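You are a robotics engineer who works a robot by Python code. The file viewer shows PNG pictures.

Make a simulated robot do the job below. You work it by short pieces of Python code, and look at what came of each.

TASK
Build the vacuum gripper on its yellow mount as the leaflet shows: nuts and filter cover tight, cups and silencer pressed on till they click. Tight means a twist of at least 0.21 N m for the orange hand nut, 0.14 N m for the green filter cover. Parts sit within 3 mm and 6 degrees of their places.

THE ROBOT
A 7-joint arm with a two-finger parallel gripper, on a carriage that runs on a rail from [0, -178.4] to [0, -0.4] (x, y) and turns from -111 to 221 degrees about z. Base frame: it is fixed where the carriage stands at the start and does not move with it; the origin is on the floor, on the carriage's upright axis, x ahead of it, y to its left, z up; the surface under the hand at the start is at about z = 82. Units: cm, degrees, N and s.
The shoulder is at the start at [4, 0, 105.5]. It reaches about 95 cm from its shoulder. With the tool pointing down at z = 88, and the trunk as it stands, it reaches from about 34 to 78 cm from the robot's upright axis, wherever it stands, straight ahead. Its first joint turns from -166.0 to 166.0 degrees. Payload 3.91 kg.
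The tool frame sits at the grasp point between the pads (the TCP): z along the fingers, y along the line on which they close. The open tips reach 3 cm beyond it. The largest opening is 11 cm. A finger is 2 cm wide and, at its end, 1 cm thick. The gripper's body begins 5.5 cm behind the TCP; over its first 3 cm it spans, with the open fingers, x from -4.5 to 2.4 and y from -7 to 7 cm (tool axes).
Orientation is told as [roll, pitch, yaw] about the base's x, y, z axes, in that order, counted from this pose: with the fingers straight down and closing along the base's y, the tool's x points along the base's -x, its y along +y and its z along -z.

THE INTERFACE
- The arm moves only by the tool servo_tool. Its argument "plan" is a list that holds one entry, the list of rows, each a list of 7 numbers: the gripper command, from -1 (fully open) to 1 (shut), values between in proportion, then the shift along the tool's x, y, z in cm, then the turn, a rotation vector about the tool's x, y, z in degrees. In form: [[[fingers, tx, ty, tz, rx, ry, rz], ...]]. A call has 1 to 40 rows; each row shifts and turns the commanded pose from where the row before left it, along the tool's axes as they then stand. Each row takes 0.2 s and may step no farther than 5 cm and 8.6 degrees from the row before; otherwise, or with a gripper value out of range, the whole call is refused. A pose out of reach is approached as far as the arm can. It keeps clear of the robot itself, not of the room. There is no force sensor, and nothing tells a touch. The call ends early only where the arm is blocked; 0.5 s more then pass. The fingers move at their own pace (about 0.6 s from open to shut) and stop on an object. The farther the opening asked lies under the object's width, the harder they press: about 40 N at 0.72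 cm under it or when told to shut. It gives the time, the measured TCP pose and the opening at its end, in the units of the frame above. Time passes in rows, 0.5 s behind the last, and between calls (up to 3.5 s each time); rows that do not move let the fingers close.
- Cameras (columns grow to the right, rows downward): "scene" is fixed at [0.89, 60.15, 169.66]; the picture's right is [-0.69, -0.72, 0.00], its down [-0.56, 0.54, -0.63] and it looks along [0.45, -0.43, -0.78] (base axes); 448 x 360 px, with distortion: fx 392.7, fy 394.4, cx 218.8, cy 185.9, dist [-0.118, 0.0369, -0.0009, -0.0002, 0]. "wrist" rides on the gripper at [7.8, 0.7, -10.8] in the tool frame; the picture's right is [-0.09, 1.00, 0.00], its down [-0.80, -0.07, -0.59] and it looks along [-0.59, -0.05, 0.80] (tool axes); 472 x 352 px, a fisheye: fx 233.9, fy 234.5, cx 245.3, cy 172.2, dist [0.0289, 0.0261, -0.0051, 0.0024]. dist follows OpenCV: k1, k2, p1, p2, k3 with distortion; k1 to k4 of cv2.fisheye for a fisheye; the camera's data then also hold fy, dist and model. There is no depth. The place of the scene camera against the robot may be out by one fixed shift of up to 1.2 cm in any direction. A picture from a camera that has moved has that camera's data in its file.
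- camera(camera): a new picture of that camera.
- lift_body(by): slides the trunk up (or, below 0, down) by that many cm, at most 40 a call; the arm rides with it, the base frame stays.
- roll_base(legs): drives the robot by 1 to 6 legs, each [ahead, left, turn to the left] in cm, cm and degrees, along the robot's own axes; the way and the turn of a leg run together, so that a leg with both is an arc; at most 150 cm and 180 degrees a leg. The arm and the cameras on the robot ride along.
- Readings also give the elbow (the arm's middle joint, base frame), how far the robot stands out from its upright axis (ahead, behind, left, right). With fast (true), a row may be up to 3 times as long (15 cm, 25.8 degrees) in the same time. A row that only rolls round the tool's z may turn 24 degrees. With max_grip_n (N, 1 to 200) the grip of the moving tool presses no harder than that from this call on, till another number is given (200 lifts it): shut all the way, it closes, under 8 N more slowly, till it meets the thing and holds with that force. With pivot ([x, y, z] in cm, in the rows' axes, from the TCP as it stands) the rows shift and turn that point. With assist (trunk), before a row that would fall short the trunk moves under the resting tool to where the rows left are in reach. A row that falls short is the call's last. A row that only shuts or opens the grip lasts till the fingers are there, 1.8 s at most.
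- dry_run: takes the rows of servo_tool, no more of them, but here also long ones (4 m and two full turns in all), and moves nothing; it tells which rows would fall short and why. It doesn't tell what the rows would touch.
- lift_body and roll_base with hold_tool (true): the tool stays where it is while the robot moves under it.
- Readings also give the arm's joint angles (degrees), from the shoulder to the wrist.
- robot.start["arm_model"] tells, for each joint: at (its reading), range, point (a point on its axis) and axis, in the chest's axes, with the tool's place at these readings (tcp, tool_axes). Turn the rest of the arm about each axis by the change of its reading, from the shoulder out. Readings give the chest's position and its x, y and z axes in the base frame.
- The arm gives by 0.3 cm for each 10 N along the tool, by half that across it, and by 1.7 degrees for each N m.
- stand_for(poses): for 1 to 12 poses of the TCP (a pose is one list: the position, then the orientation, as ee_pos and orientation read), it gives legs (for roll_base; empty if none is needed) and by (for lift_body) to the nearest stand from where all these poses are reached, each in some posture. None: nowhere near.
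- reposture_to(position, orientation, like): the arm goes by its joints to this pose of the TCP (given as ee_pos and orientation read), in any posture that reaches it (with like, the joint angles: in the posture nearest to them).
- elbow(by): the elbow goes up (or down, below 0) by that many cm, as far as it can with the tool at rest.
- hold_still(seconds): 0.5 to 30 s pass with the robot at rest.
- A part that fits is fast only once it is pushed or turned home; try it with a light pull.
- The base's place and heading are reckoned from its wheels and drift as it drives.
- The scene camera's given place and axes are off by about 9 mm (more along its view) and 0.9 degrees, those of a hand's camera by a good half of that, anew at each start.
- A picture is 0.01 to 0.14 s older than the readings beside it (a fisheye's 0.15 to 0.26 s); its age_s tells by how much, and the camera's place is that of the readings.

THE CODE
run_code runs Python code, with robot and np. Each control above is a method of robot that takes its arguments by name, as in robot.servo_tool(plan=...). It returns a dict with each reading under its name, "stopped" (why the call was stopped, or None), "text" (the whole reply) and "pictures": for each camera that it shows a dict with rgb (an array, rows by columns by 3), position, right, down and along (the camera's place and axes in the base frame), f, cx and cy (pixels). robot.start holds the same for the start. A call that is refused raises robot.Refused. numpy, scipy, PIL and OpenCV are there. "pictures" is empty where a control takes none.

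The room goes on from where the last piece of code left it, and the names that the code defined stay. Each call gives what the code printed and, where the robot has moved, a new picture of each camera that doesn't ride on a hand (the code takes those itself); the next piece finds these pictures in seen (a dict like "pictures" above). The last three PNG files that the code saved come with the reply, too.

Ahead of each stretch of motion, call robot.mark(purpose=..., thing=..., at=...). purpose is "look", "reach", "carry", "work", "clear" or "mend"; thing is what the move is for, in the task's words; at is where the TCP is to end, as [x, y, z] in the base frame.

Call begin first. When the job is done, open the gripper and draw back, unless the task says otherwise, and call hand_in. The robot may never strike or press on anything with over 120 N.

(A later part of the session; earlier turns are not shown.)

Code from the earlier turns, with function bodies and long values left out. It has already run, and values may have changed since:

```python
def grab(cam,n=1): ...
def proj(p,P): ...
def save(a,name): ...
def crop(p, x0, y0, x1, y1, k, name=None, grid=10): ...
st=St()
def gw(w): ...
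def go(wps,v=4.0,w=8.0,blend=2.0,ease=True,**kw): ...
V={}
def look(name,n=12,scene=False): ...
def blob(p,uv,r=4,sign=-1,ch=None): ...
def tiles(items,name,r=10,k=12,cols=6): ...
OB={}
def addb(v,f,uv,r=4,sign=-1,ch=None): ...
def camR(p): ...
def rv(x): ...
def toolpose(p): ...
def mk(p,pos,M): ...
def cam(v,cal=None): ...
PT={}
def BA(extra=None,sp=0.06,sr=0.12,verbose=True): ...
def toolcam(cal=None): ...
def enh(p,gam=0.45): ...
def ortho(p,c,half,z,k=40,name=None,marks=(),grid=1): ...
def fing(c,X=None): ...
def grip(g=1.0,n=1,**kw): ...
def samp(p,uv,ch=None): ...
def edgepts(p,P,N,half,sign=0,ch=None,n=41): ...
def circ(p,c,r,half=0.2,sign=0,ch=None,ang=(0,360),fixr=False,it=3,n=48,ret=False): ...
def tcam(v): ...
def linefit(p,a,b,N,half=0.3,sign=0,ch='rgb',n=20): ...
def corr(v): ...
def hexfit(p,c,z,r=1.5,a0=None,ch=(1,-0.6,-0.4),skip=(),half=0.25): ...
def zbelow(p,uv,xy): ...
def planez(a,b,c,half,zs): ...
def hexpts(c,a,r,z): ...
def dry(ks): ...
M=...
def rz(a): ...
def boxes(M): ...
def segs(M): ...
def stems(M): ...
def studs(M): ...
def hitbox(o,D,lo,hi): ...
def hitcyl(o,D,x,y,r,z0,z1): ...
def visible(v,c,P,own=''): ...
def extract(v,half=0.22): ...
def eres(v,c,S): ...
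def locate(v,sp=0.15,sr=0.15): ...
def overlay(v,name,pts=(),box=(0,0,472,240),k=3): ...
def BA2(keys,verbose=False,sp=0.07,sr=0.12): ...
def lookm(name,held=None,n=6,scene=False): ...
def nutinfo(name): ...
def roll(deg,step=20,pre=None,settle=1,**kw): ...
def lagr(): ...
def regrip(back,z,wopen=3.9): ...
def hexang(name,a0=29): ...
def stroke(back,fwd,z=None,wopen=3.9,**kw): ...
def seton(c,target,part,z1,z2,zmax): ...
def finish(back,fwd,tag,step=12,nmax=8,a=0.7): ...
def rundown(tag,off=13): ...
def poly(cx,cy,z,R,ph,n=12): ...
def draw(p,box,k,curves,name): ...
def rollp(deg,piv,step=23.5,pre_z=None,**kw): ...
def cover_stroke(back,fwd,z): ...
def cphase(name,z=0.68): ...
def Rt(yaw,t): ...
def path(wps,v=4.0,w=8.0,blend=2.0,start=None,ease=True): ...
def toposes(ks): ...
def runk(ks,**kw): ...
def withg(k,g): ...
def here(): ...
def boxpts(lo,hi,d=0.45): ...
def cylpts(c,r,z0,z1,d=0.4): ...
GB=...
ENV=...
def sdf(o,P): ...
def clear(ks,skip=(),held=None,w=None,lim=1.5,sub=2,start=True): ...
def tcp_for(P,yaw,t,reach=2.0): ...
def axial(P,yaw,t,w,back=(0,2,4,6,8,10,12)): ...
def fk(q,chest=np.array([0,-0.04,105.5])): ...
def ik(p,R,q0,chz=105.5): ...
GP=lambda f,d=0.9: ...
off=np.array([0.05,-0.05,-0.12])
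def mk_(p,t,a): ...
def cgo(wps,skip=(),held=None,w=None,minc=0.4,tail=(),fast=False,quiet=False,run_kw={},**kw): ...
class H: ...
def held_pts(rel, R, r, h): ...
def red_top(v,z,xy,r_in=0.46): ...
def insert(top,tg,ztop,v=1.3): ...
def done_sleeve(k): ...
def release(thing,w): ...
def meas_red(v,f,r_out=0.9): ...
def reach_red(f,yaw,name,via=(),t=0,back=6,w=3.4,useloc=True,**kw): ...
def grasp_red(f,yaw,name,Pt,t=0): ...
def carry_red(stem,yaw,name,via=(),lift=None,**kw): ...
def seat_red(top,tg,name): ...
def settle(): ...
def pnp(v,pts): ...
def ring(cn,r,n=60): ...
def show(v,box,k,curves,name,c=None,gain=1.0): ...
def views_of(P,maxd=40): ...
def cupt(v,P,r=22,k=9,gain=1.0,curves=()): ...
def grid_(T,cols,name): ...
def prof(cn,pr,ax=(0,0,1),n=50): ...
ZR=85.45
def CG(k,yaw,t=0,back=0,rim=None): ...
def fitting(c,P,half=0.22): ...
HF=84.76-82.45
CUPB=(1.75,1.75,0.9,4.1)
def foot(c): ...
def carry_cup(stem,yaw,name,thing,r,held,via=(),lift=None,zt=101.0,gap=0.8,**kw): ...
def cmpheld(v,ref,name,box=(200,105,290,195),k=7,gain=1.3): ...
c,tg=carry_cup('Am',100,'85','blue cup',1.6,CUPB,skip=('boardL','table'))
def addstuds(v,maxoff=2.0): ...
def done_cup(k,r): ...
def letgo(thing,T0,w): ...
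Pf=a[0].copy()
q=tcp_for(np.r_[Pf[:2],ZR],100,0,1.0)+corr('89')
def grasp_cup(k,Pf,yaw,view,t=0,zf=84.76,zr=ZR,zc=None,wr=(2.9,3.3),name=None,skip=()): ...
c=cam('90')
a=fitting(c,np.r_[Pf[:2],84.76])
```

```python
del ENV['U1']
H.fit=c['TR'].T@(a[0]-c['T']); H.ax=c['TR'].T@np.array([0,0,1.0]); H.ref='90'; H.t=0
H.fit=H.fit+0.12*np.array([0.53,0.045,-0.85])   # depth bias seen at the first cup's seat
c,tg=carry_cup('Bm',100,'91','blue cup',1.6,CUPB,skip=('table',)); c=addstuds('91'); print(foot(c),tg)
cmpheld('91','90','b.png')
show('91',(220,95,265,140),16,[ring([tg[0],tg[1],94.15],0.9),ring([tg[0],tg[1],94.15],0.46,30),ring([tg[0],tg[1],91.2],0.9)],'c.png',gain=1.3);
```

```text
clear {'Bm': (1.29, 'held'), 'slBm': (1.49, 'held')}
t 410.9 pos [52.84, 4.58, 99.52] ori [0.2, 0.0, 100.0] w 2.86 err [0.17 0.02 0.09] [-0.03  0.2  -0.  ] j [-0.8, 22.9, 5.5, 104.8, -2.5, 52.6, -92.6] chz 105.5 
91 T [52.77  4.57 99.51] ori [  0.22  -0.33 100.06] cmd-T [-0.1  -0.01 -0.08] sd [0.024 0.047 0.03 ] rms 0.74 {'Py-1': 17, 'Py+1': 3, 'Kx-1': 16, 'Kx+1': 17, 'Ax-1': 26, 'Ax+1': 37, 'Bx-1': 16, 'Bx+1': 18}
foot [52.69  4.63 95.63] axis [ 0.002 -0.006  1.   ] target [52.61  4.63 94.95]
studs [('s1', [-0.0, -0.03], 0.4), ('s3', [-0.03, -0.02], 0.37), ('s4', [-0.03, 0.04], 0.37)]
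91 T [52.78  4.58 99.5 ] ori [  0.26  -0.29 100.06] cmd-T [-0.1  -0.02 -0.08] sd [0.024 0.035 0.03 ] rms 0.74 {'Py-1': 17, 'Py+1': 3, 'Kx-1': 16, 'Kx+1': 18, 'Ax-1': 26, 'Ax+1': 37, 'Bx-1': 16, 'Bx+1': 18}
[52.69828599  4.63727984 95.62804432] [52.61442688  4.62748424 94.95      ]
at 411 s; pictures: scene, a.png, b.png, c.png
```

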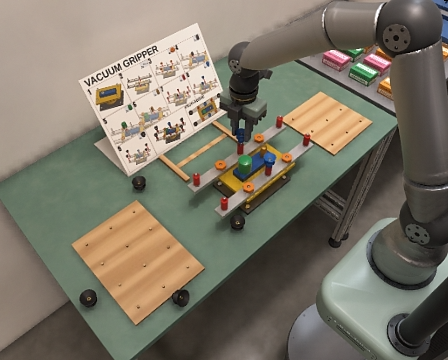

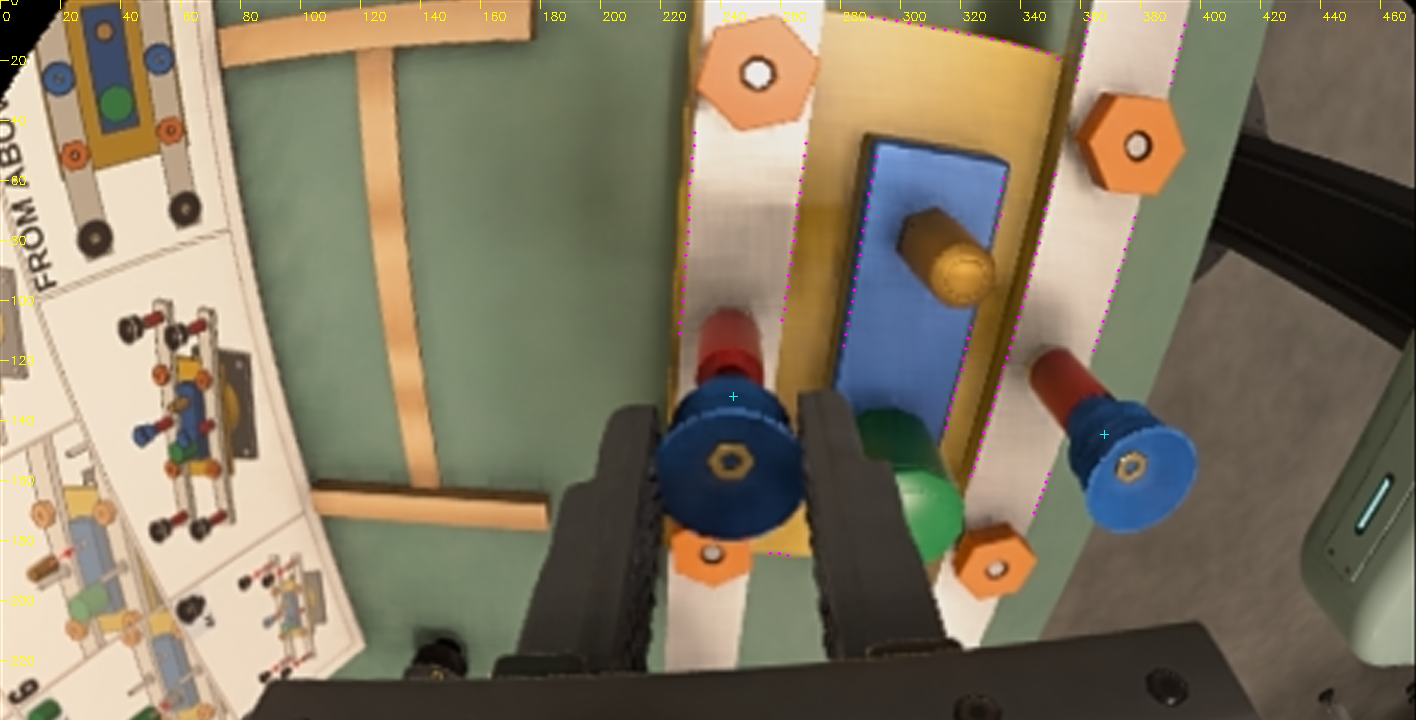

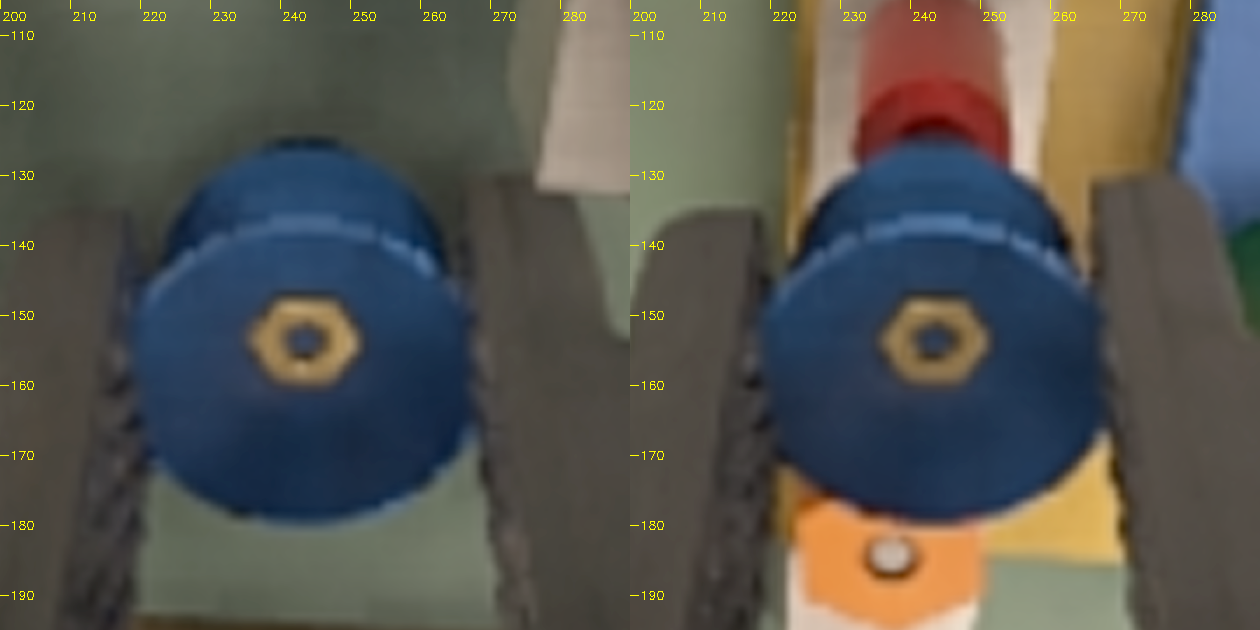

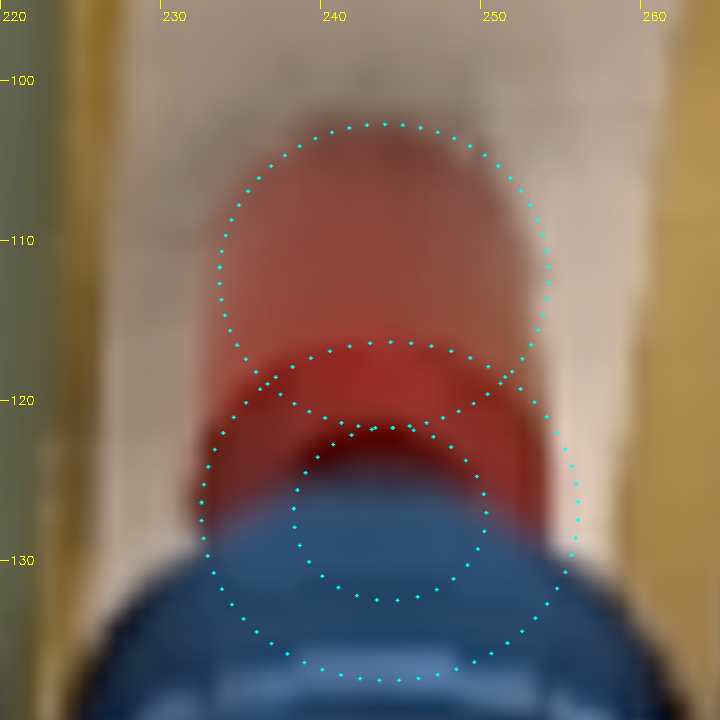

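```python
def lookc(name,held,n=6):
    lookm(name,held,n); return addstuds(name)
def press_cup(c,tg,d,held,names,thing,zseat=94.15,lagmax=0.42,f=0.9):
    ft=foot(c); mk_('work',thing,[st.p[0]+d[0],st.p[1]+d[1],c['T'][2]-(ft[2]-zseat)])
    p0=st.p+[d[0],d[1],0]; dz=ft[2]-tg[2]; zs=c['T'][2]-(ft[2]-zseat)
    r=go([(p0+[0,0,-0.25],None,None),(p0+[0,0,-dz-0.55],None,None)],v=0.7,blend=0.08)
    e=r['ee_pos'][2]-st.p[2]; print('lag',round(e,2)); assert e<lagmax,'did not enter'
    r=go([([p0[0],p0[1],zs-f],None,None)],v=0.45); print('lag',round(r['ee_pos'][2]-st.p[2],2))
    c=lookc(names[0],held); print('foot',np.round(foot(c),2)); cmpheld(names[0],H.ref,'a.png',**H.cmp)
    return c
def pull_cup(c,held,name,ref,dxy,up=0.07):
    T0=c['T'].copy()
    go([([T0[0]+dxy[0],T0[1]+dxy[1],T0[2]+up],None,None)],v=0.45); settle()
    c=lookc(name,held,8); print('rise',np.round(c['T']-T0,3),'ee',st.last['ee_pos']); cmpheld(name,ref,'b.png',**H.cmp)
    return T0,c
H.cmp={}
fr=corr('91')
c=press_cup(c,tg,(-0.03,-0.02),CUPB,['92'],'blue cup')
assert foot(c)[2]<94.3
T0,c=pull_cup(c,CUPB,'93','92',fr[:2])
```

```text
t 412.4 pos [52.68, 4.63, 98.49] ori [0.2, -0.1, 100.0] w 2.86 err [0.04 0.09 0.29] [0.06 0.21 0.  ] j [-0.8, 23.8, 5.5, 105.6, -2.7, 50.9, -92.5] chz 105.49 
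lag 0.29
t 413.2 pos [52.71, 4.5, 98.19] ori [0.0, 0.0, 100.0] w 2.86 err [ 0.07 -0.04  1.06] [0. 0. 0.] j [-0.8, 24.1, 5.5, 105.7, -2.8, 50.4, -92.4] chz 105.62 
lag 1.06
92 T [52.69  4.59 98.1 ] ori [-3.0000e-02 -4.0000e-01  1.0002e+02] cmd-T [-0.05 -0.05 -0.97] sd [0.022 0.042 0.029] rms 0.73 {'Py-1': 15, 'Py+1': 3, 'Kx-1': 15, 'Kx+1': 16, 'Ax-1': 25, 'Ax+1': 37, 'Bx-1': 15, 'Bx+1': 16}
studs [('s1', [-0.0, -0.02], 0.4), ('s3', [-0.04, -0.03], 0.38), ('s4', [-0.02, 0.0], 0.37)]
92 T [52.69  4.62 98.1 ] ori [  0.    -0.3  100.07] cmd-T [-0.05 -0.07 -0.97] sd [0.022 0.031 0.027] rms 0.75 {'Py-1': 15, 'Py+1': 3, 'Kx-1': 15, 'Kx+1': 16, 'Ax-1': 26, 'Ax+1': 37, 'Bx-1': 15, 'Bx+1': 16}
foot [52.63  4.67 94.22]
t 414.2 pos [52.71, 4.5, 98.2] ori [0.0, 0.0, 100.0] w 2.86 err [ 0.12 -0.09  0.03] [0. 0. 0.] j [-0.8, 23.8, 5.6, 105.9, -2.8, 50.4, -92.3] chz 105.52 
93 T [52.69  4.6  98.1 ] ori [ 1.0000e-02 -3.3000e-01  1.0002e+02] cmd-T [-0.1  -0.01  0.06] sd [0.022 0.04  0.029] rms 0.76 {'Py-1': 15, 'Py+1': 3, 'Kx-1': 15, 'Kx+1': 16, 'Ax-1': 26, 'Ax+1': 37, 'Bx-1': 15, 'Bx+1': 16}
studs [('s1', [-0.01, -0.02], 0.4), ('s3', [-0.04, -0.03], 0.38), ('s4', [-0.02, 0.0], 0.37)]
93 T [52.69  4.62 98.1 ] ori [ 5.0000e-02 -2.8000e-01  1.0007e+02] cmd-T [-0.11 -0.03  0.07] sd [0.023 0.03  0.028] rms 0.74 {'Py-1': 15, 'Py+1': 3, 'Kx-1': 15, 'Kx+1': 16, 'Ax-1': 26, 'Ax+1': 37, 'Bx-1': 15, 'Bx+1': 16}
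rise [0.003 0.004 0.004] ee [52.7, 4.5, 98.2]
at 415 s; pictures: scene, a.png, b.png
```

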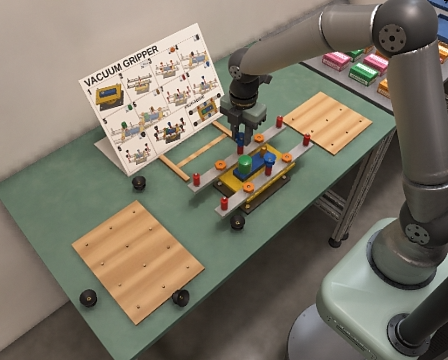

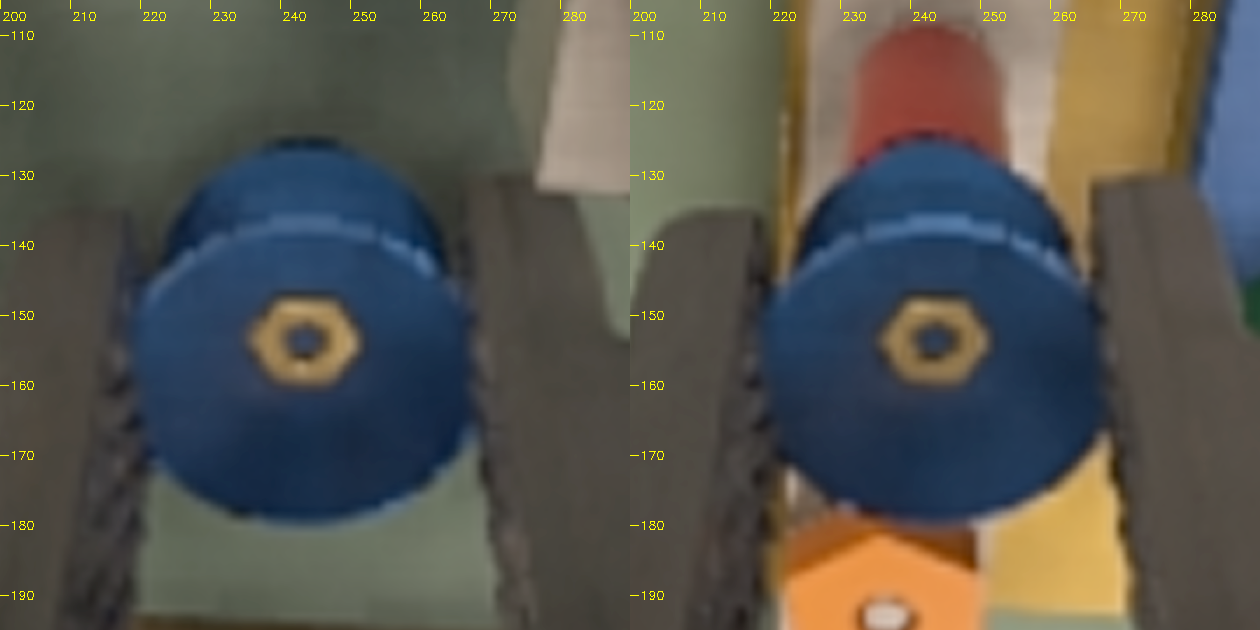

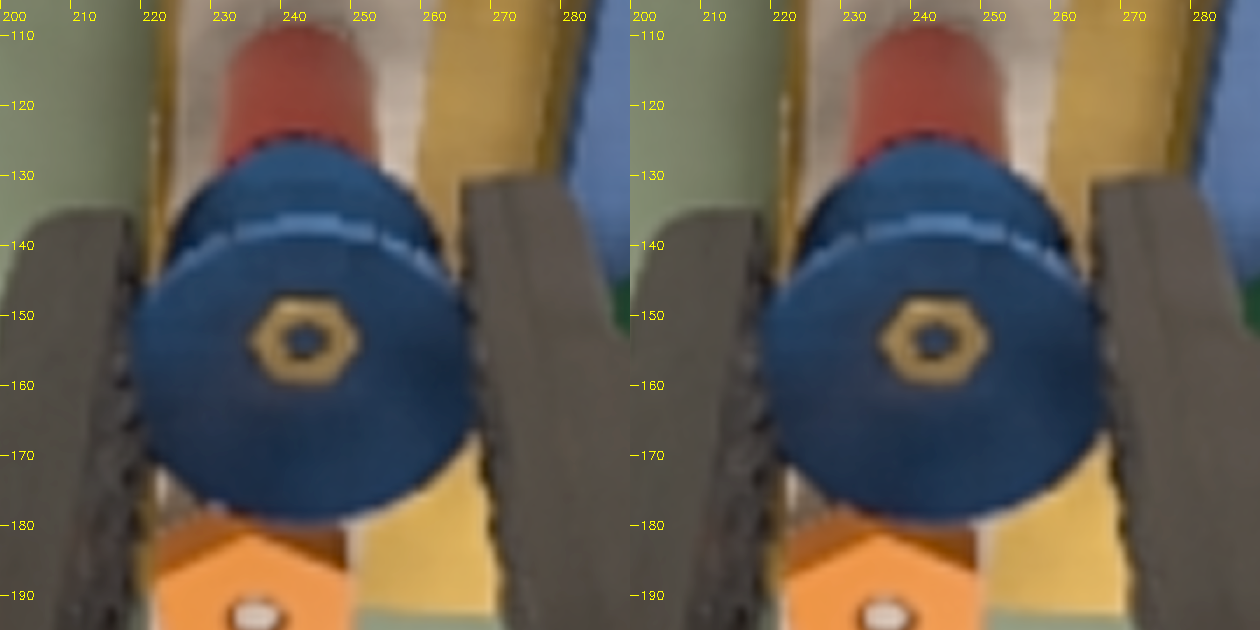

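```python
def letgo2(thing,w,name,T0,held):
    mk_('clear',thing,[st.p[0],st.p[1],102]); k=here(); k[4]=gw(w); runk([k],max_grip_n=200)
    c=lookc(name,held,8); d=c['T']-T0; print('spring',np.round(d,3),'pull N',round(d[2]/0.03,1)); return c
c=letgo2('blue cup',4.8,'94',T0,CUPB); done_cup('Bm',1.6)
overlay('94','a.png',list(stems(M).values()),k=3)
```

```text
t 415.3 pos [52.73, 4.58, 98.39] ori [0.0, 0.0, 100.0] w 4.75 err [ 0.14 -0.01  0.22] [0. 0. 0.] j [-0.8, 23.7, 5.6, 105.8, -2.8, 50.7, -92.3] chz 105.55 
94 T [52.71  4.59 98.37] ori [-5.0000e-02 -4.0000e-01  1.0002e+02] cmd-T [-0.12  0.   -0.2 ] sd [0.022 0.043 0.026] rms 0.81 {'Py-1': 15, 'Py+1': 7, 'Kx-1': 10, 'Kx+1': 16, 'Ax-1': 24, 'Ax+1': 30, 'Bx-1': 15, 'Bx+1': 17}
studs [('s1', [-0.0, -0.03], 0.4), ('s3', [-0.04, -0.02], 0.37), ('s4', [-0.01, 0.02], 0.39)]
94 T [52.71  4.61 98.37] ori [-3.0000e-02 -3.4000e-01  1.0006e+02] cmd-T [-0.12 -0.02 -0.21] sd [0.021 0.032 0.025] rms 0.84 {'Py-1': 15, 'Py+1': 7, 'Kx-1': 10, 'Kx+1': 16, 'Ax-1': 24, 'Ax+1': 30, 'Bx-1': 15, 'Bx+1': 17}
spring [ 0.019 -0.005  0.276] pull N 9.2
at 415 s; pictures: scene, a.png
```

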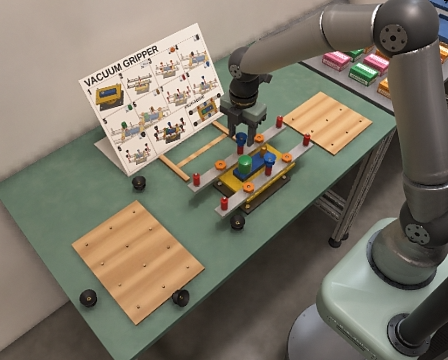

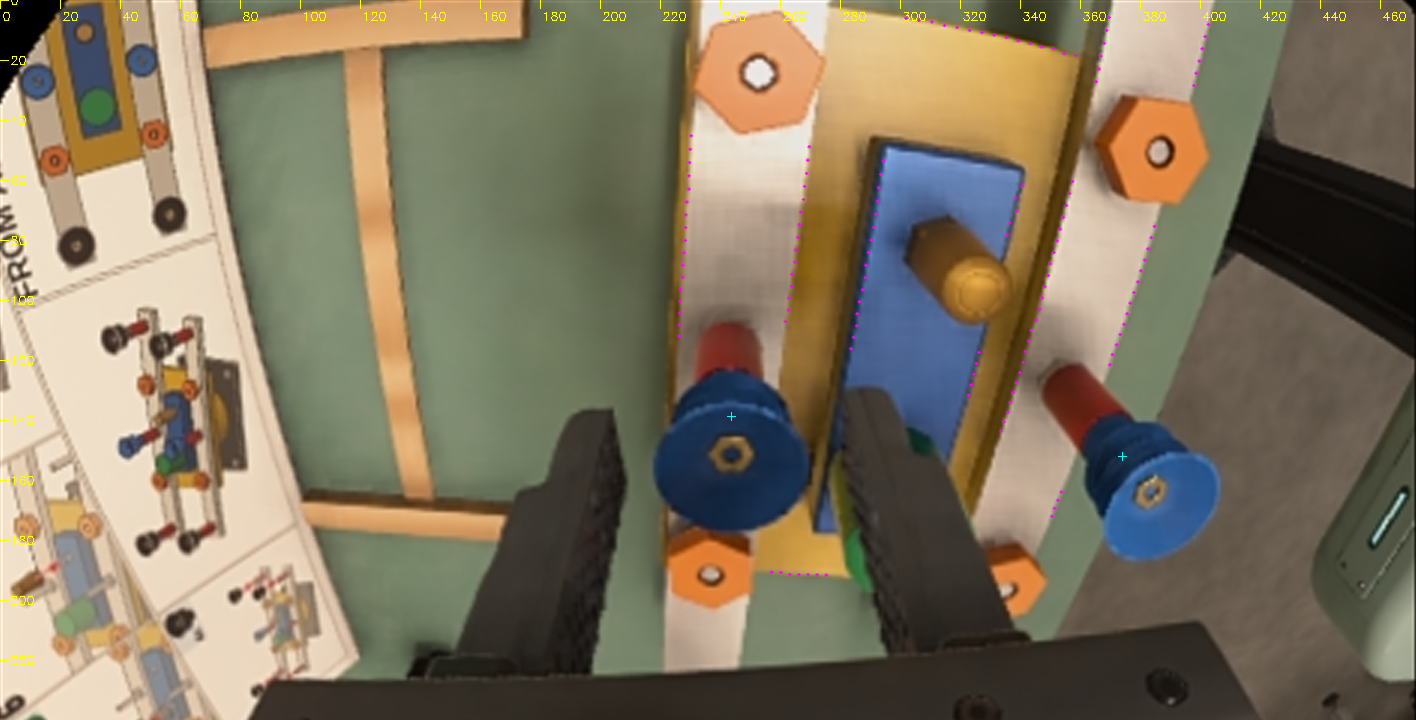

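```python
for v in ['83','89']:
    c=cam(v); a=fitting(c,PT['K2']); print(v,a)
BK=[(0,0.95),(1.1,1.65),(1.8,1.65),(2.97,2.0)]
T_=[]
for v,k in [('83','K2'),('89','K2'),('82','K2'),('89','K1'),('88','K1'),('85','K1')]:
    P=PT[k].copy(); P[2]=84.76; c=cam(v)
    a=fitting(c,P)[0]; print(v,k,np.round(a,2)); T_.append(cupt(v,a,30,7,2.2,prof([a[0],a[1],82.45],BK)))
grid_(T_,3,'a.png')
```

```text
83 (array([68.37948644, 29.23711016, 84.68100852]), 0.4525052349664918, 0.01512720546722121)
89 (array([68.22986253, 29.34361896, 84.68100852]), 0.4676895783206651, 0.01927919518098986)
83 K2 [68.28 29.21 84.76]
89 K2 [68.17 29.3  84.76]
82 K2 [68.19 29.17 84.76]
89 K1 [39.42 18.64 84.76]
88 K1 [39.69 18.52 84.76]
85 K1 [39.68 18.47 84.76]
at 415 s; pictures: a.png
```

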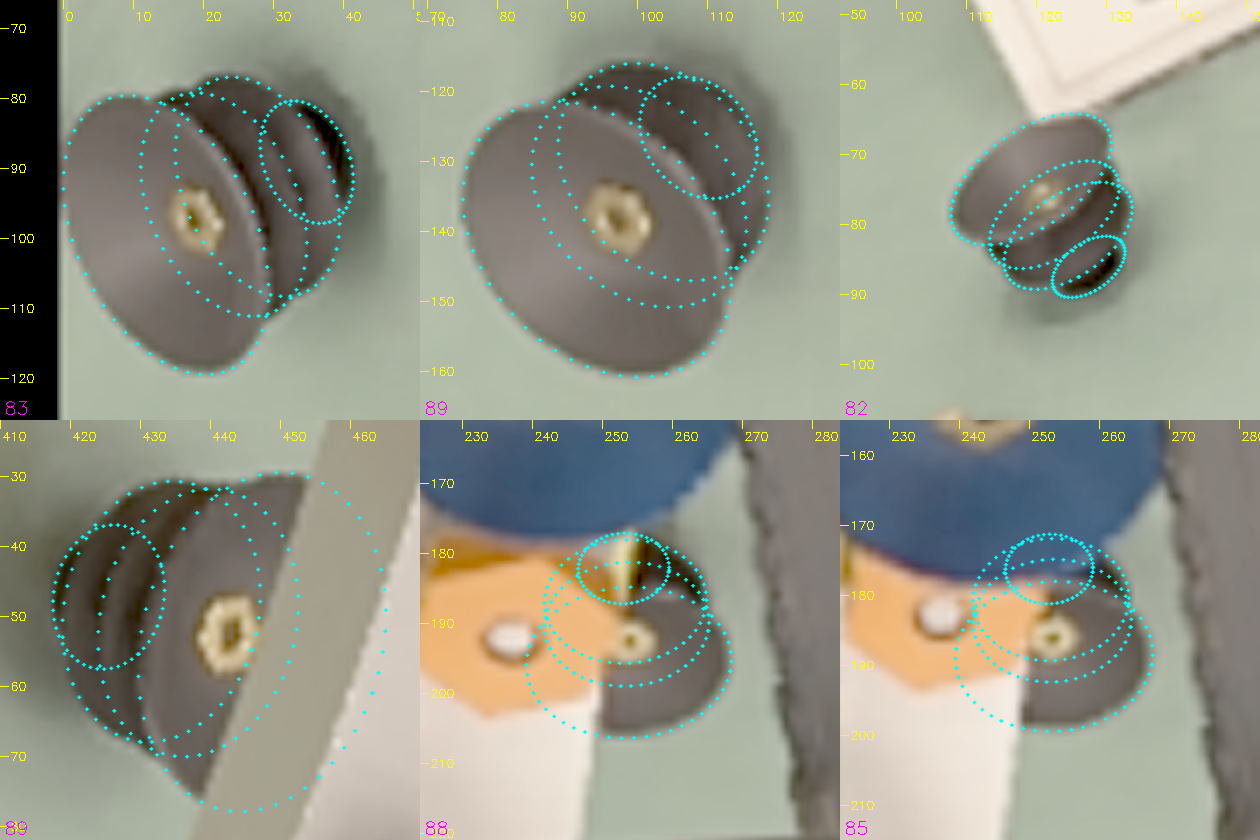

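```python
PT['K1']=np.array([39.68,18.50,84.76]); PT['K2']=np.array([68.15,29.25,84.76])
for k in ['K1','K2','K3']: ENV[k]=('c',PT[k][:2],2.0,82.4,85.5)
for yaw in (0,15,30,45,60,90,135,160,180):
    for t in ((-20,-28,-35) if yaw<100 else (15,20,28)):
        ks=[np.r_[CG('K1',yaw,t,b),yaw,gw(5.6),t] for b in (0,2,4,6,8,10,12)]
        print(yaw,t,clear(ks,skip=('K1',),start=False,lim=1.3))
```

```text
0 -20 {'slAl': (-0.31, 'box'), 'Al': (0.24, 'box'), 'base': (0.67, 'finger'), 'table': (0.78, 'finger'), 'plate': (0.8, 'finger'), 'ns2': (1.05, 'body')}
0 -28 {'base': (0.65, 'finger'), 'table': (0.76, 'finger'), 'slAl': (0.77, 'box'), 'plate': (1.16, 'finger')}
0 -35 {'base': (0.65, 'finger'), 'table': (0.79, 'finger')}
15 -20 {'plate': (-0.26, 'finger'), 'slAl': (0.17, 'box'), 'ns2': (0.23, 'body'), 'barA': (0.24, 'finger'), 'Al': (0.72, 'box'), 'base': (0.72, 'finger'), 'table': (0.78, 'finger')}
15 -28 {'plate': (0.07, 'finger'), 'ns2': (0.56, 'body'), 'barA': (0.74, 'finger'), 'table': (0.76, 'finger'), 'base': (0.78, 'finger'), 'slAl': (1.25, 'box')}
15 -35 {'plate': (0.44, 'finger'), 'table': (0.79, 'finger'), 'base': (0.84, 'finger'), 'barA': (1.15, 'finger'), 'ns2': (1.21, 'body')}
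30 -20 {'barA': (-0.58, 'finger'), 'plate': (-0.37, 'finger'), 'ns2': (-0.22, 'body'), 'slAl': (0.44, 'box'), 'table': (0.78, 'finger'), 'Al': (0.99, 'box'), 'base': (1.01, 'finger')}
30 -28 {'plate': (-0.35, 'finger'), 'barA': (-0.25, 'finger'), 'ns2': (-0.09, 'body'), 'table': (0.76, 'finger'), 'base': (1.14, 'finger')}
30 -35 {'plate': (-0.39, 'finger'), 'ns2': (-0.0, 'body'), 'barA': (0.08, 'finger'), 'table': (0.79, 'finger'), 'base': (1.24, 'finger')}
45 -20 {'ns2': (-0.68, 'body'), 'barA': (-0.59, 'finger'), 'plate': (-0.4, 'finger'), 'slAl': (0.48, 'box'), 'table': (0.78, 'finger'), 'Al': (1.03, 'box')}
45 -28 {'ns2': (-0.71, 'body'), 'barA': (-0.6, 'finger'), 'plate': (-0.39, 'finger'), 'table': (0.76, 'finger')}
45 -35 {'ns2': (-0.65, 'body'), 'barA': (-0.56, 'finger'), 'plate': (-0.4, 'finger'), 'table': (0.79, 'finger')}
60 -20 {'ns2': (-0.72, 'body'), 'barA': (-0.6, 'finger'), 'plate': (-0.16, 'finger'), 'slAl': (0.29, 'box'), 'table': (0.78, 'finger'), 'Al': (0.84, 'box')}
60 -28 {'ns2': (-0.74, 'body'), 'barA': (-0.6, 'finger'), 'plate': (-0.35, 'finger'), 'table': (0.76, 'finger')}
60 -35 {'ns2': (-0.75, 'body'), 'barA': (-0.6, 'finger'), 'plate': (-0.39, 'finger'), 'table': (0.79, 'finger')}
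90 -20 {'barA': (-0.6, 'finger'), 'slAl': (-0.55, 'box'), 'cupAm': (-0.5, 'cam'), 'ns2': (-0.18, 'body'), 'Al': (-0.0, 'box'), 'slAm': (0.29, 'cam'), 'Am': (0.74, 'cam'), 'table': (0.78, 'finger')}
90 -28 {'ns2': (-0.68, 'body'), 'barA': (-0.6, 'finger'), 'cupAm': (-0.35, 'cam'), 'slAm': (0.1, 'cam'), 'slAl': (0.38, 'box'), 'Am': (0.65, 'cam'), 'plate': (0.66, 'body'), 'table': (0.76, 'finger'), 'hAm': (0.77, 'cam'), 'Al': (0.93, 'box')}
90 -35 {'ns2': (-0.74, 'body'), 'barA': (-0.6, 'finger'), 'cupAm': (-0.13, 'wrist'), 'plate': (-0.0, 'body'), 'slAm': (0.26, 'cam'), 'hAm': (0.36, 'cam'), 'cover': (0.41, 'body'), 'block': (0.57, 'body'), 'table': (0.79, 'finger'), 'Am': (0.81, 'cam')}
135 15 {'slAl': (-0.85, 'body'), 'barA': (-0.59, 'finger'), 'Al': (-0.33, 'body'), 'hAl': (-0.21, 'finger'), 'table': (0.81, 'finger')}
135 20 {'slAl': (-0.67, 'body'), 'barA': (-0.59, 'finger'), 'Al': (-0.12, 'body'), 'hAl': (0.17, 'finger'), 'table': (0.78, 'finger')}
135 28 {'barA': (-0.58, 'finger'), 'slAl': (0.29, 'body'), 'table': (0.76, 'finger'), 'Al': (0.84, 'body'), 'hAl': (0.84, 'finger')}
160 15 {'barA': (-0.2, 'finger'), 'slAl': (0.14, 'body'), 'base': (0.65, 'finger'), 'Al': (0.69, 'body'), 'table': (0.81, 'finger'), 'hAl': (1.11, 'finger')}
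160 20 {'barA': (0.05, 'finger'), 'base': (0.7, 'finger'), 'slAl': (0.74, 'body'), 'table': (0.78, 'finger'), 'Al': (1.29, 'body')}
160 28 {'barA': (0.5, 'finger'), 'table': (0.76, 'finger'), 'base': (0.81, 'finger')}
180 15 {'ns2': (0.53, 'body'), 'plate': (0.57, 'finger'), 'base': (0.67, 'finger'), 'table': (0.81, 'finger'), 'slAl': (1.06, 'body'), 'barA': (1.1, 'finger')}
180 20 {'base': (0.67, 'finger'), 'table': (0.78, 'finger'), 'plate': (0.8, 'finger'), 'ns2': (1.05, 'body')}
180 28 {'base': (0.65, 'finger'), 'table': (0.76, 'finger'), 'plate': (1.16, 'finger')}
at 415 s; pictures: none, as the robot has not moved
```

```python
yaw,t=172,22
print(clear([np.r_[CG('K1',yaw,t,b),yaw,gw(5.5),t] for b in (0,2,4,6,8,10,12)],skip=('K1',),start=False))
wps=[(np.r_[st.p[:2],102.2],None,None),(CG('K1',yaw,t,14.5)+off,yaw,gw(5.5),t),(CG('K1',yaw,t,5.0)+off,None,None)]
ks=path(wps,v=4.3,blend=1.8); cl=clear(ks,start=False); print(len(ks),cl); r=dry(ks)
assert min(v[0] for v in cl.values())>0.4 and 'every row is in reach' in r['text']
mk_('reach','black cup',CG('K1',yaw,t)); runk(ks); settle()
c=lookm('95',None,8); a=fitting(c,PT['K1']); print(a)
overlay('95','a.png',list(stems(M).values())+[PT['K1']],k=3)
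save(cupt('95',a[0],40,9,2.0,prof([a[0][0],a[0][1],82.45],BK)),'b.png')
```

```text
{'base': (0.71, 'finger'), 'table': (0.77, 'finger'), 'barA': (0.96, 'finger'), 'plate': (1.45, 'finger')}
15 {'cupBm': (0.77, 'finger'), 'barA': (1.02, 'finger')}
every row is in reach
t 418.8 pos [37.53, 18.74, 91.0] ori [0.0, 22.1, 172.0] w 5.55 err [ 0.03 -0.02  0.11] [-0.01 -0.1  -0.  ] j [-24.5, 16.3, 14.0, 139.3, -66.7, 21.2, -72.2] chz 105.55 
95 T [37.72 18.94 90.82] ori [-9.0000e-02  2.2110e+01  1.7199e+02] cmd-T [-0.21 -0.17  0.07] sd [0.035 0.15  0.141] rms 0.93 {'Kx-1': 9, 'Ax+1': 33}
(array([39.70815629, 18.58441219, 84.76      ]), 0.45593989028421905, 0.01483006250148014)
at 419 s; pictures: scene, a.png, b.png
```

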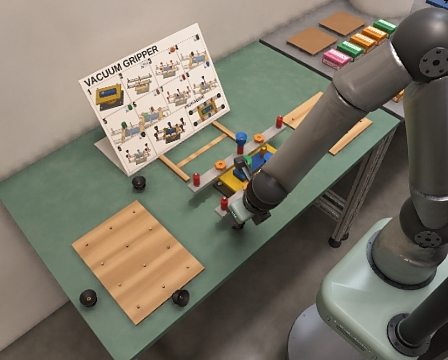

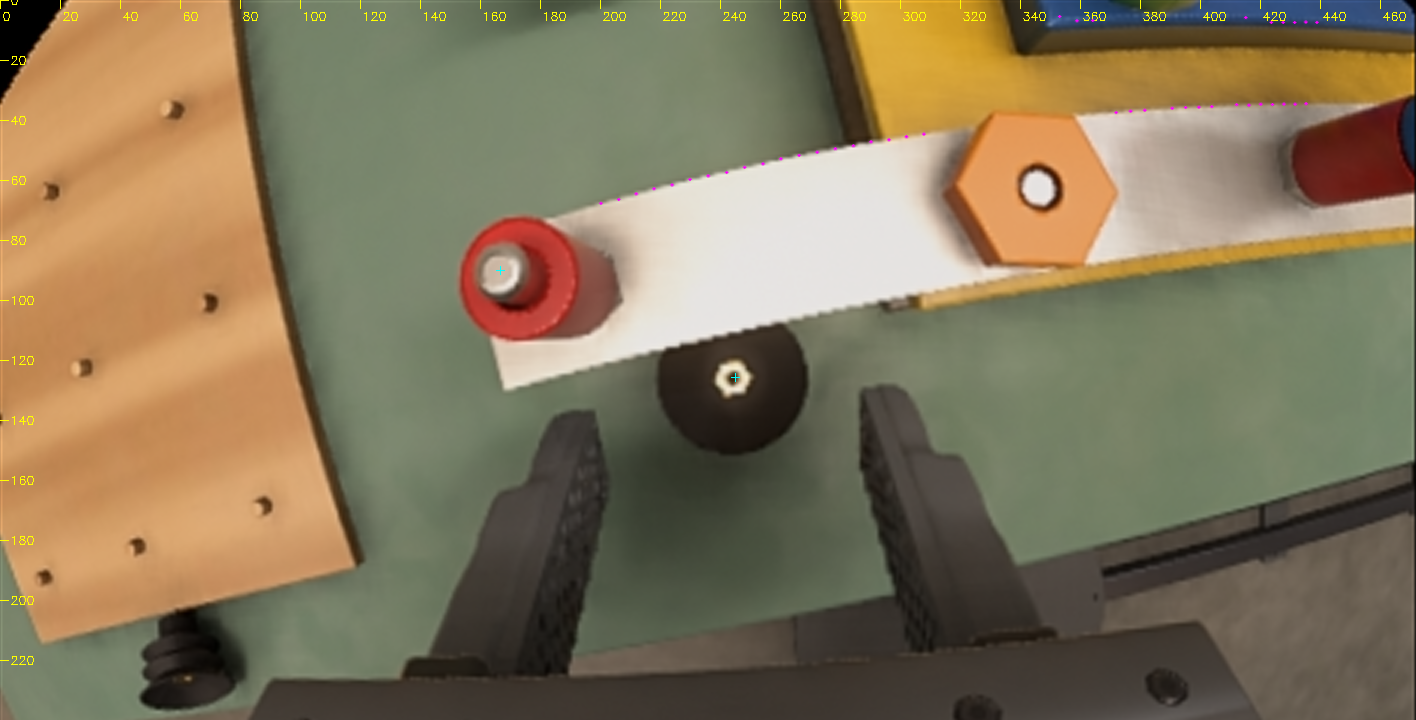

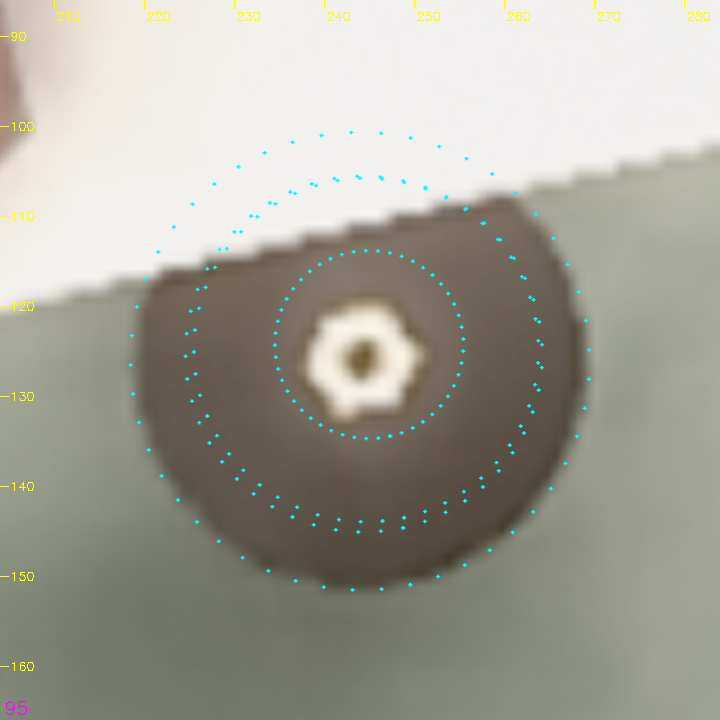

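```python
def addtips(v,keys):
    c=cam(v)
    for k in keys:
        P=stems(M)[k]+[0,0,-0.12]; a=circ(c,P,0.38,0.15,-1,(-0.3,0.6,0.7)); print(k,np.round(a[0]-P,2),round(a[1],2),round(a[2],3))
        if a[2]<0.03: PT['t'+k]=P; OB[(v,'t'+k)]=proj(c,a[0])[0]
    return locate(v)
addtips('95',['Al']); c=addstuds('95',4); a=fitting(c,PT['K1']); print(a, circ(c,np.r_[a[0][:2],85.42],2.0,0.2,1,ang=(100,260)))
Pf=a[0].copy(); q=tcp_for(np.r_[Pf[:2],ZR],yaw,t,1.0)+corr('95'); print(q)
assert np.linalg.norm(q-CG('K1',yaw,t))<0.4
q[2]=CG('K1',yaw,t)[2]-0.13
cgo([(q,None,None)],skip=('K1',),v=2.4,minc=0.3,tail=(1.0,),run_kw=dict(max_grip_n=40))
CUPK=(2.2,2.2,0.2,4.6)
c=lookm('96',CUPK,8); addtips('96',['Al']); c=addstuds('96',4)
overlay('96','a.png',list(stems(M).values())+[PT['K1']],k=3)
```

```text
Al [ 0.07 -0.02  0.  ] 0.32 0.036
95 T [37.65 18.93 91.12] ori [-4.0000e-02  2.2140e+01  1.7204e+02] cmd-T [-0.14 -0.17 -0.23] sd [0.034 0.15  0.136] rms 0.94 {'Kx-1': 13, 'Ax+1': 35}
studs [('s2', [0.04, -0.07], 0.38)]
95 T [37.67 18.96 91.02] ori [-9.0000e-02  2.2150e+01  1.7197e+02] cmd-T [-0.17 -0.19 -0.13] sd [0.029 0.059 0.113] rms 0.96 {'Kx-1': 13, 'Ax+1': 35}
(array([39.65366969, 18.61196141, 84.76      ]), 0.46087484806947776, 0.01550041530582677) (array([39.63327681, 18.61096309, 85.42      ]), 1.9964312377172948, 0.012187103760350149)
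[39.11645624 18.47008822 86.24588168]
clear {'base': (0.58, 'finger'), 'table': (0.64, 'finger'), 'barA': (1.04, 'finger'), 'plate': (1.5, 'finger')}
t 421.5 pos [39.21, 18.4, 86.37] ori [0.0, 22.2, 172.0] w 3.76 err [ 0.09 -0.07  0.12] [-0.03 -0.2   0.  ] j [-30.9, 24.5, 4.9, 137.8, -86.2, 17.0, -53.4] chz 105.51 
96 T [39.39 18.63 86.31] ori [-6.0000e-02  2.2230e+01  1.7199e+02] cmd-T [-0.27 -0.16 -0.06] sd [0.012 0.15  0.026] rms 0.65 {'Ax-1': 26, 'Ax+1': 28}
Al [0.04 0.07 0.  ] 0.35 0.022
96 T [39.41 18.57 86.28] ori [-1.2000e-01  2.2570e+01  1.7201e+02] cmd-T [-0.29 -0.1  -0.03] sd [0.016 0.027 0.027] rms 0.66 {'Ax-1': 26, 'Ax+1': 28}
studs [('s2', [0.04, -0.07], 0.41)]
96 T [39.41 18.6  86.25] ori [ -0.2   22.6  171.97] cmd-T [-0.29 -0.13 -0.  ] sd [0.014 0.02  0.021] rms 0.73 {'Ax-1': 25, 'Ax+1': 28}
at 422 s; pictures: scene, a.png
```

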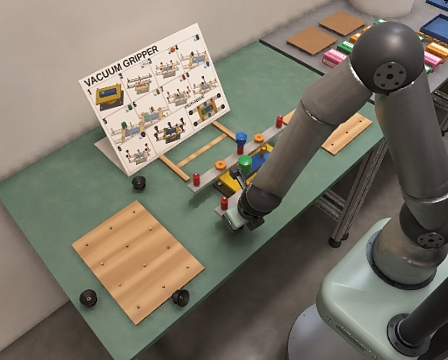

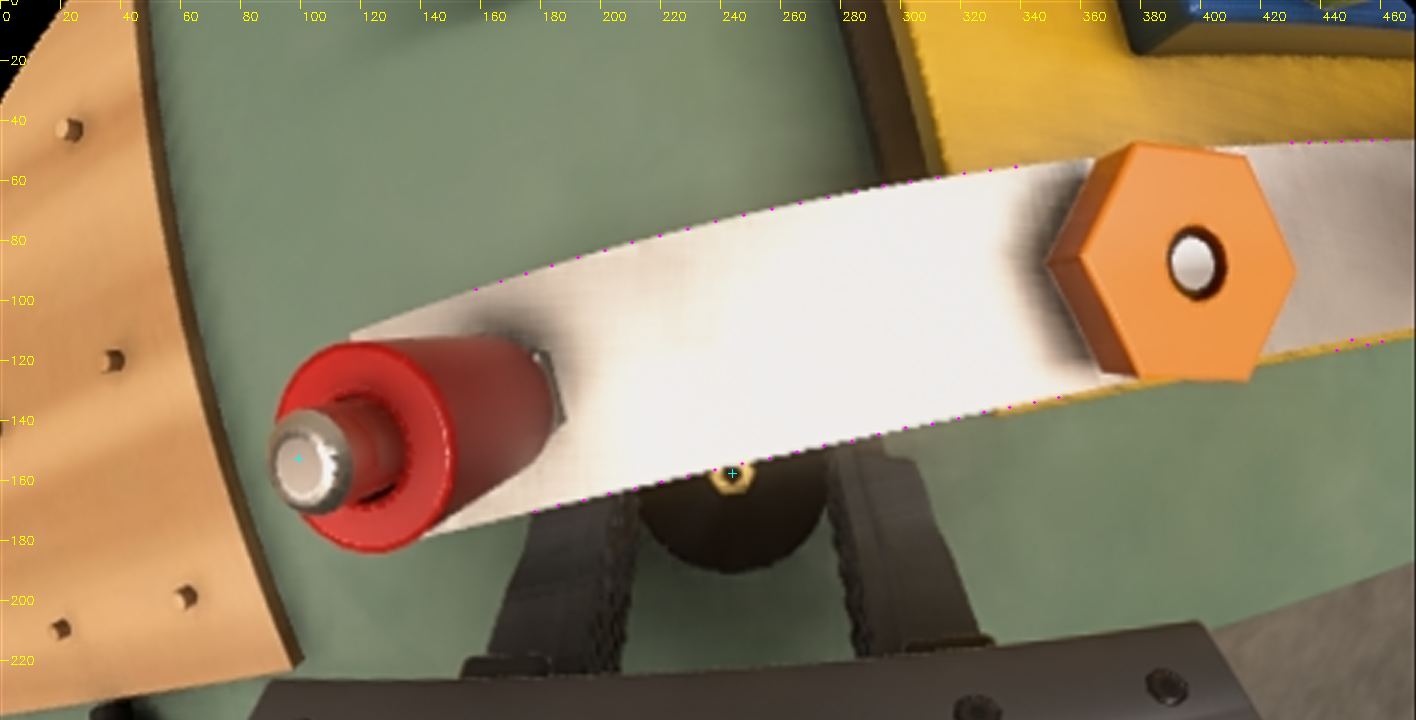

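```python
del ENV['K1']
c=cam('96'); Pf=np.array([39.67,18.52,84.76]); H.fit=c['TR'].T@(Pf-c['T']); H.ax=Rt(172,22.2).T@np.array([0,0,1.0]); H.t=22; H.ref='96'; print(H.fit,H.ax)
p=st.p.copy()
c,tg=carry_cup('Al',172,'97','black cup',2.0,CUPK,skip=('table',),lift=p+[-0.5,0,1.0],via=[(p+[-2.2,0.2,3.2],None,None),(np.array([p[0]-2.0,p[1]+0.6,101.0]),None,None)],zt=101.0)
c=addstuds('97',3)
Pp=c['T']+c['TR']@H.fit; a=fitting(c,Pp); b=circ(c,a[0]+[0,0,0.66],2.0,0.2,0,'rgb',ang=[(-50,50),(130,230)]); print(Pp,a,b)
save(cupt('97',a[0],44,9,2.0,prof(a[0]-[0,0,HF],BK)),'b.png')
```

```text
[-0.32323745  0.05063651  1.4795155 ] [ 0.37784079  0.         -0.92587058]
clear {'barA': (1.37, 'finger')}
t 423.4 pos [42.09, 20.71, 99.47] ori [0.0, 22.2, 171.9] w 3.78 err [ 0.01 -0.05  0.12] [-0.03 -0.2  -0.1 ] j [-18.2, 10.3, 18.9, 127.4, -37.0, 32.0, -105.7] chz 105.51 
97 T [42.22 20.94 99.29] ori [  0.41  22.34 172.01] cmd-T [-0.13 -0.17  0.07] sd [0.033 0.03  0.044] rms 0.38 {'Py-1': 11, 'Kx+1': 17, 'Ky+1': 10, 'Ax-1': 15, 'Bx-1': 65, 'Bx+1': 17, 'By+1': 7}
foot [42.47 20.83 95.49] axis [-0.002  0.007  1.   ] target [42.32 20.71 94.95]
studs [('s2', [0.06, 0.05], 0.35), ('s3', [-0.06, -0.04], 0.34), ('s4', [-0.03, 0.02], 0.36)]
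97 T [42.21 20.92 99.31] ori [  0.33  22.31 172.03] cmd-T [-0.13 -0.16  0.04] sd [0.031 0.028 0.041] rms 0.44 {'Py-1': 11, 'Kx+1': 17, 'Ky+1': 10, 'Ax-1': 15, 'Bx-1': 65, 'Bx+1': 17, 'By+1': 7}
[42.46278987 20.82437093 97.82242908] (array([42.51808598, 20.82306372, 97.82242908]), 0.44459346075203454, 0.011719520502241426) (array([42.50798664, 20.82113867, 98.48242908]), 1.9795087172430972, 0.006336029889335126)
at 424 s; pictures: scene, a.png, b.png
```

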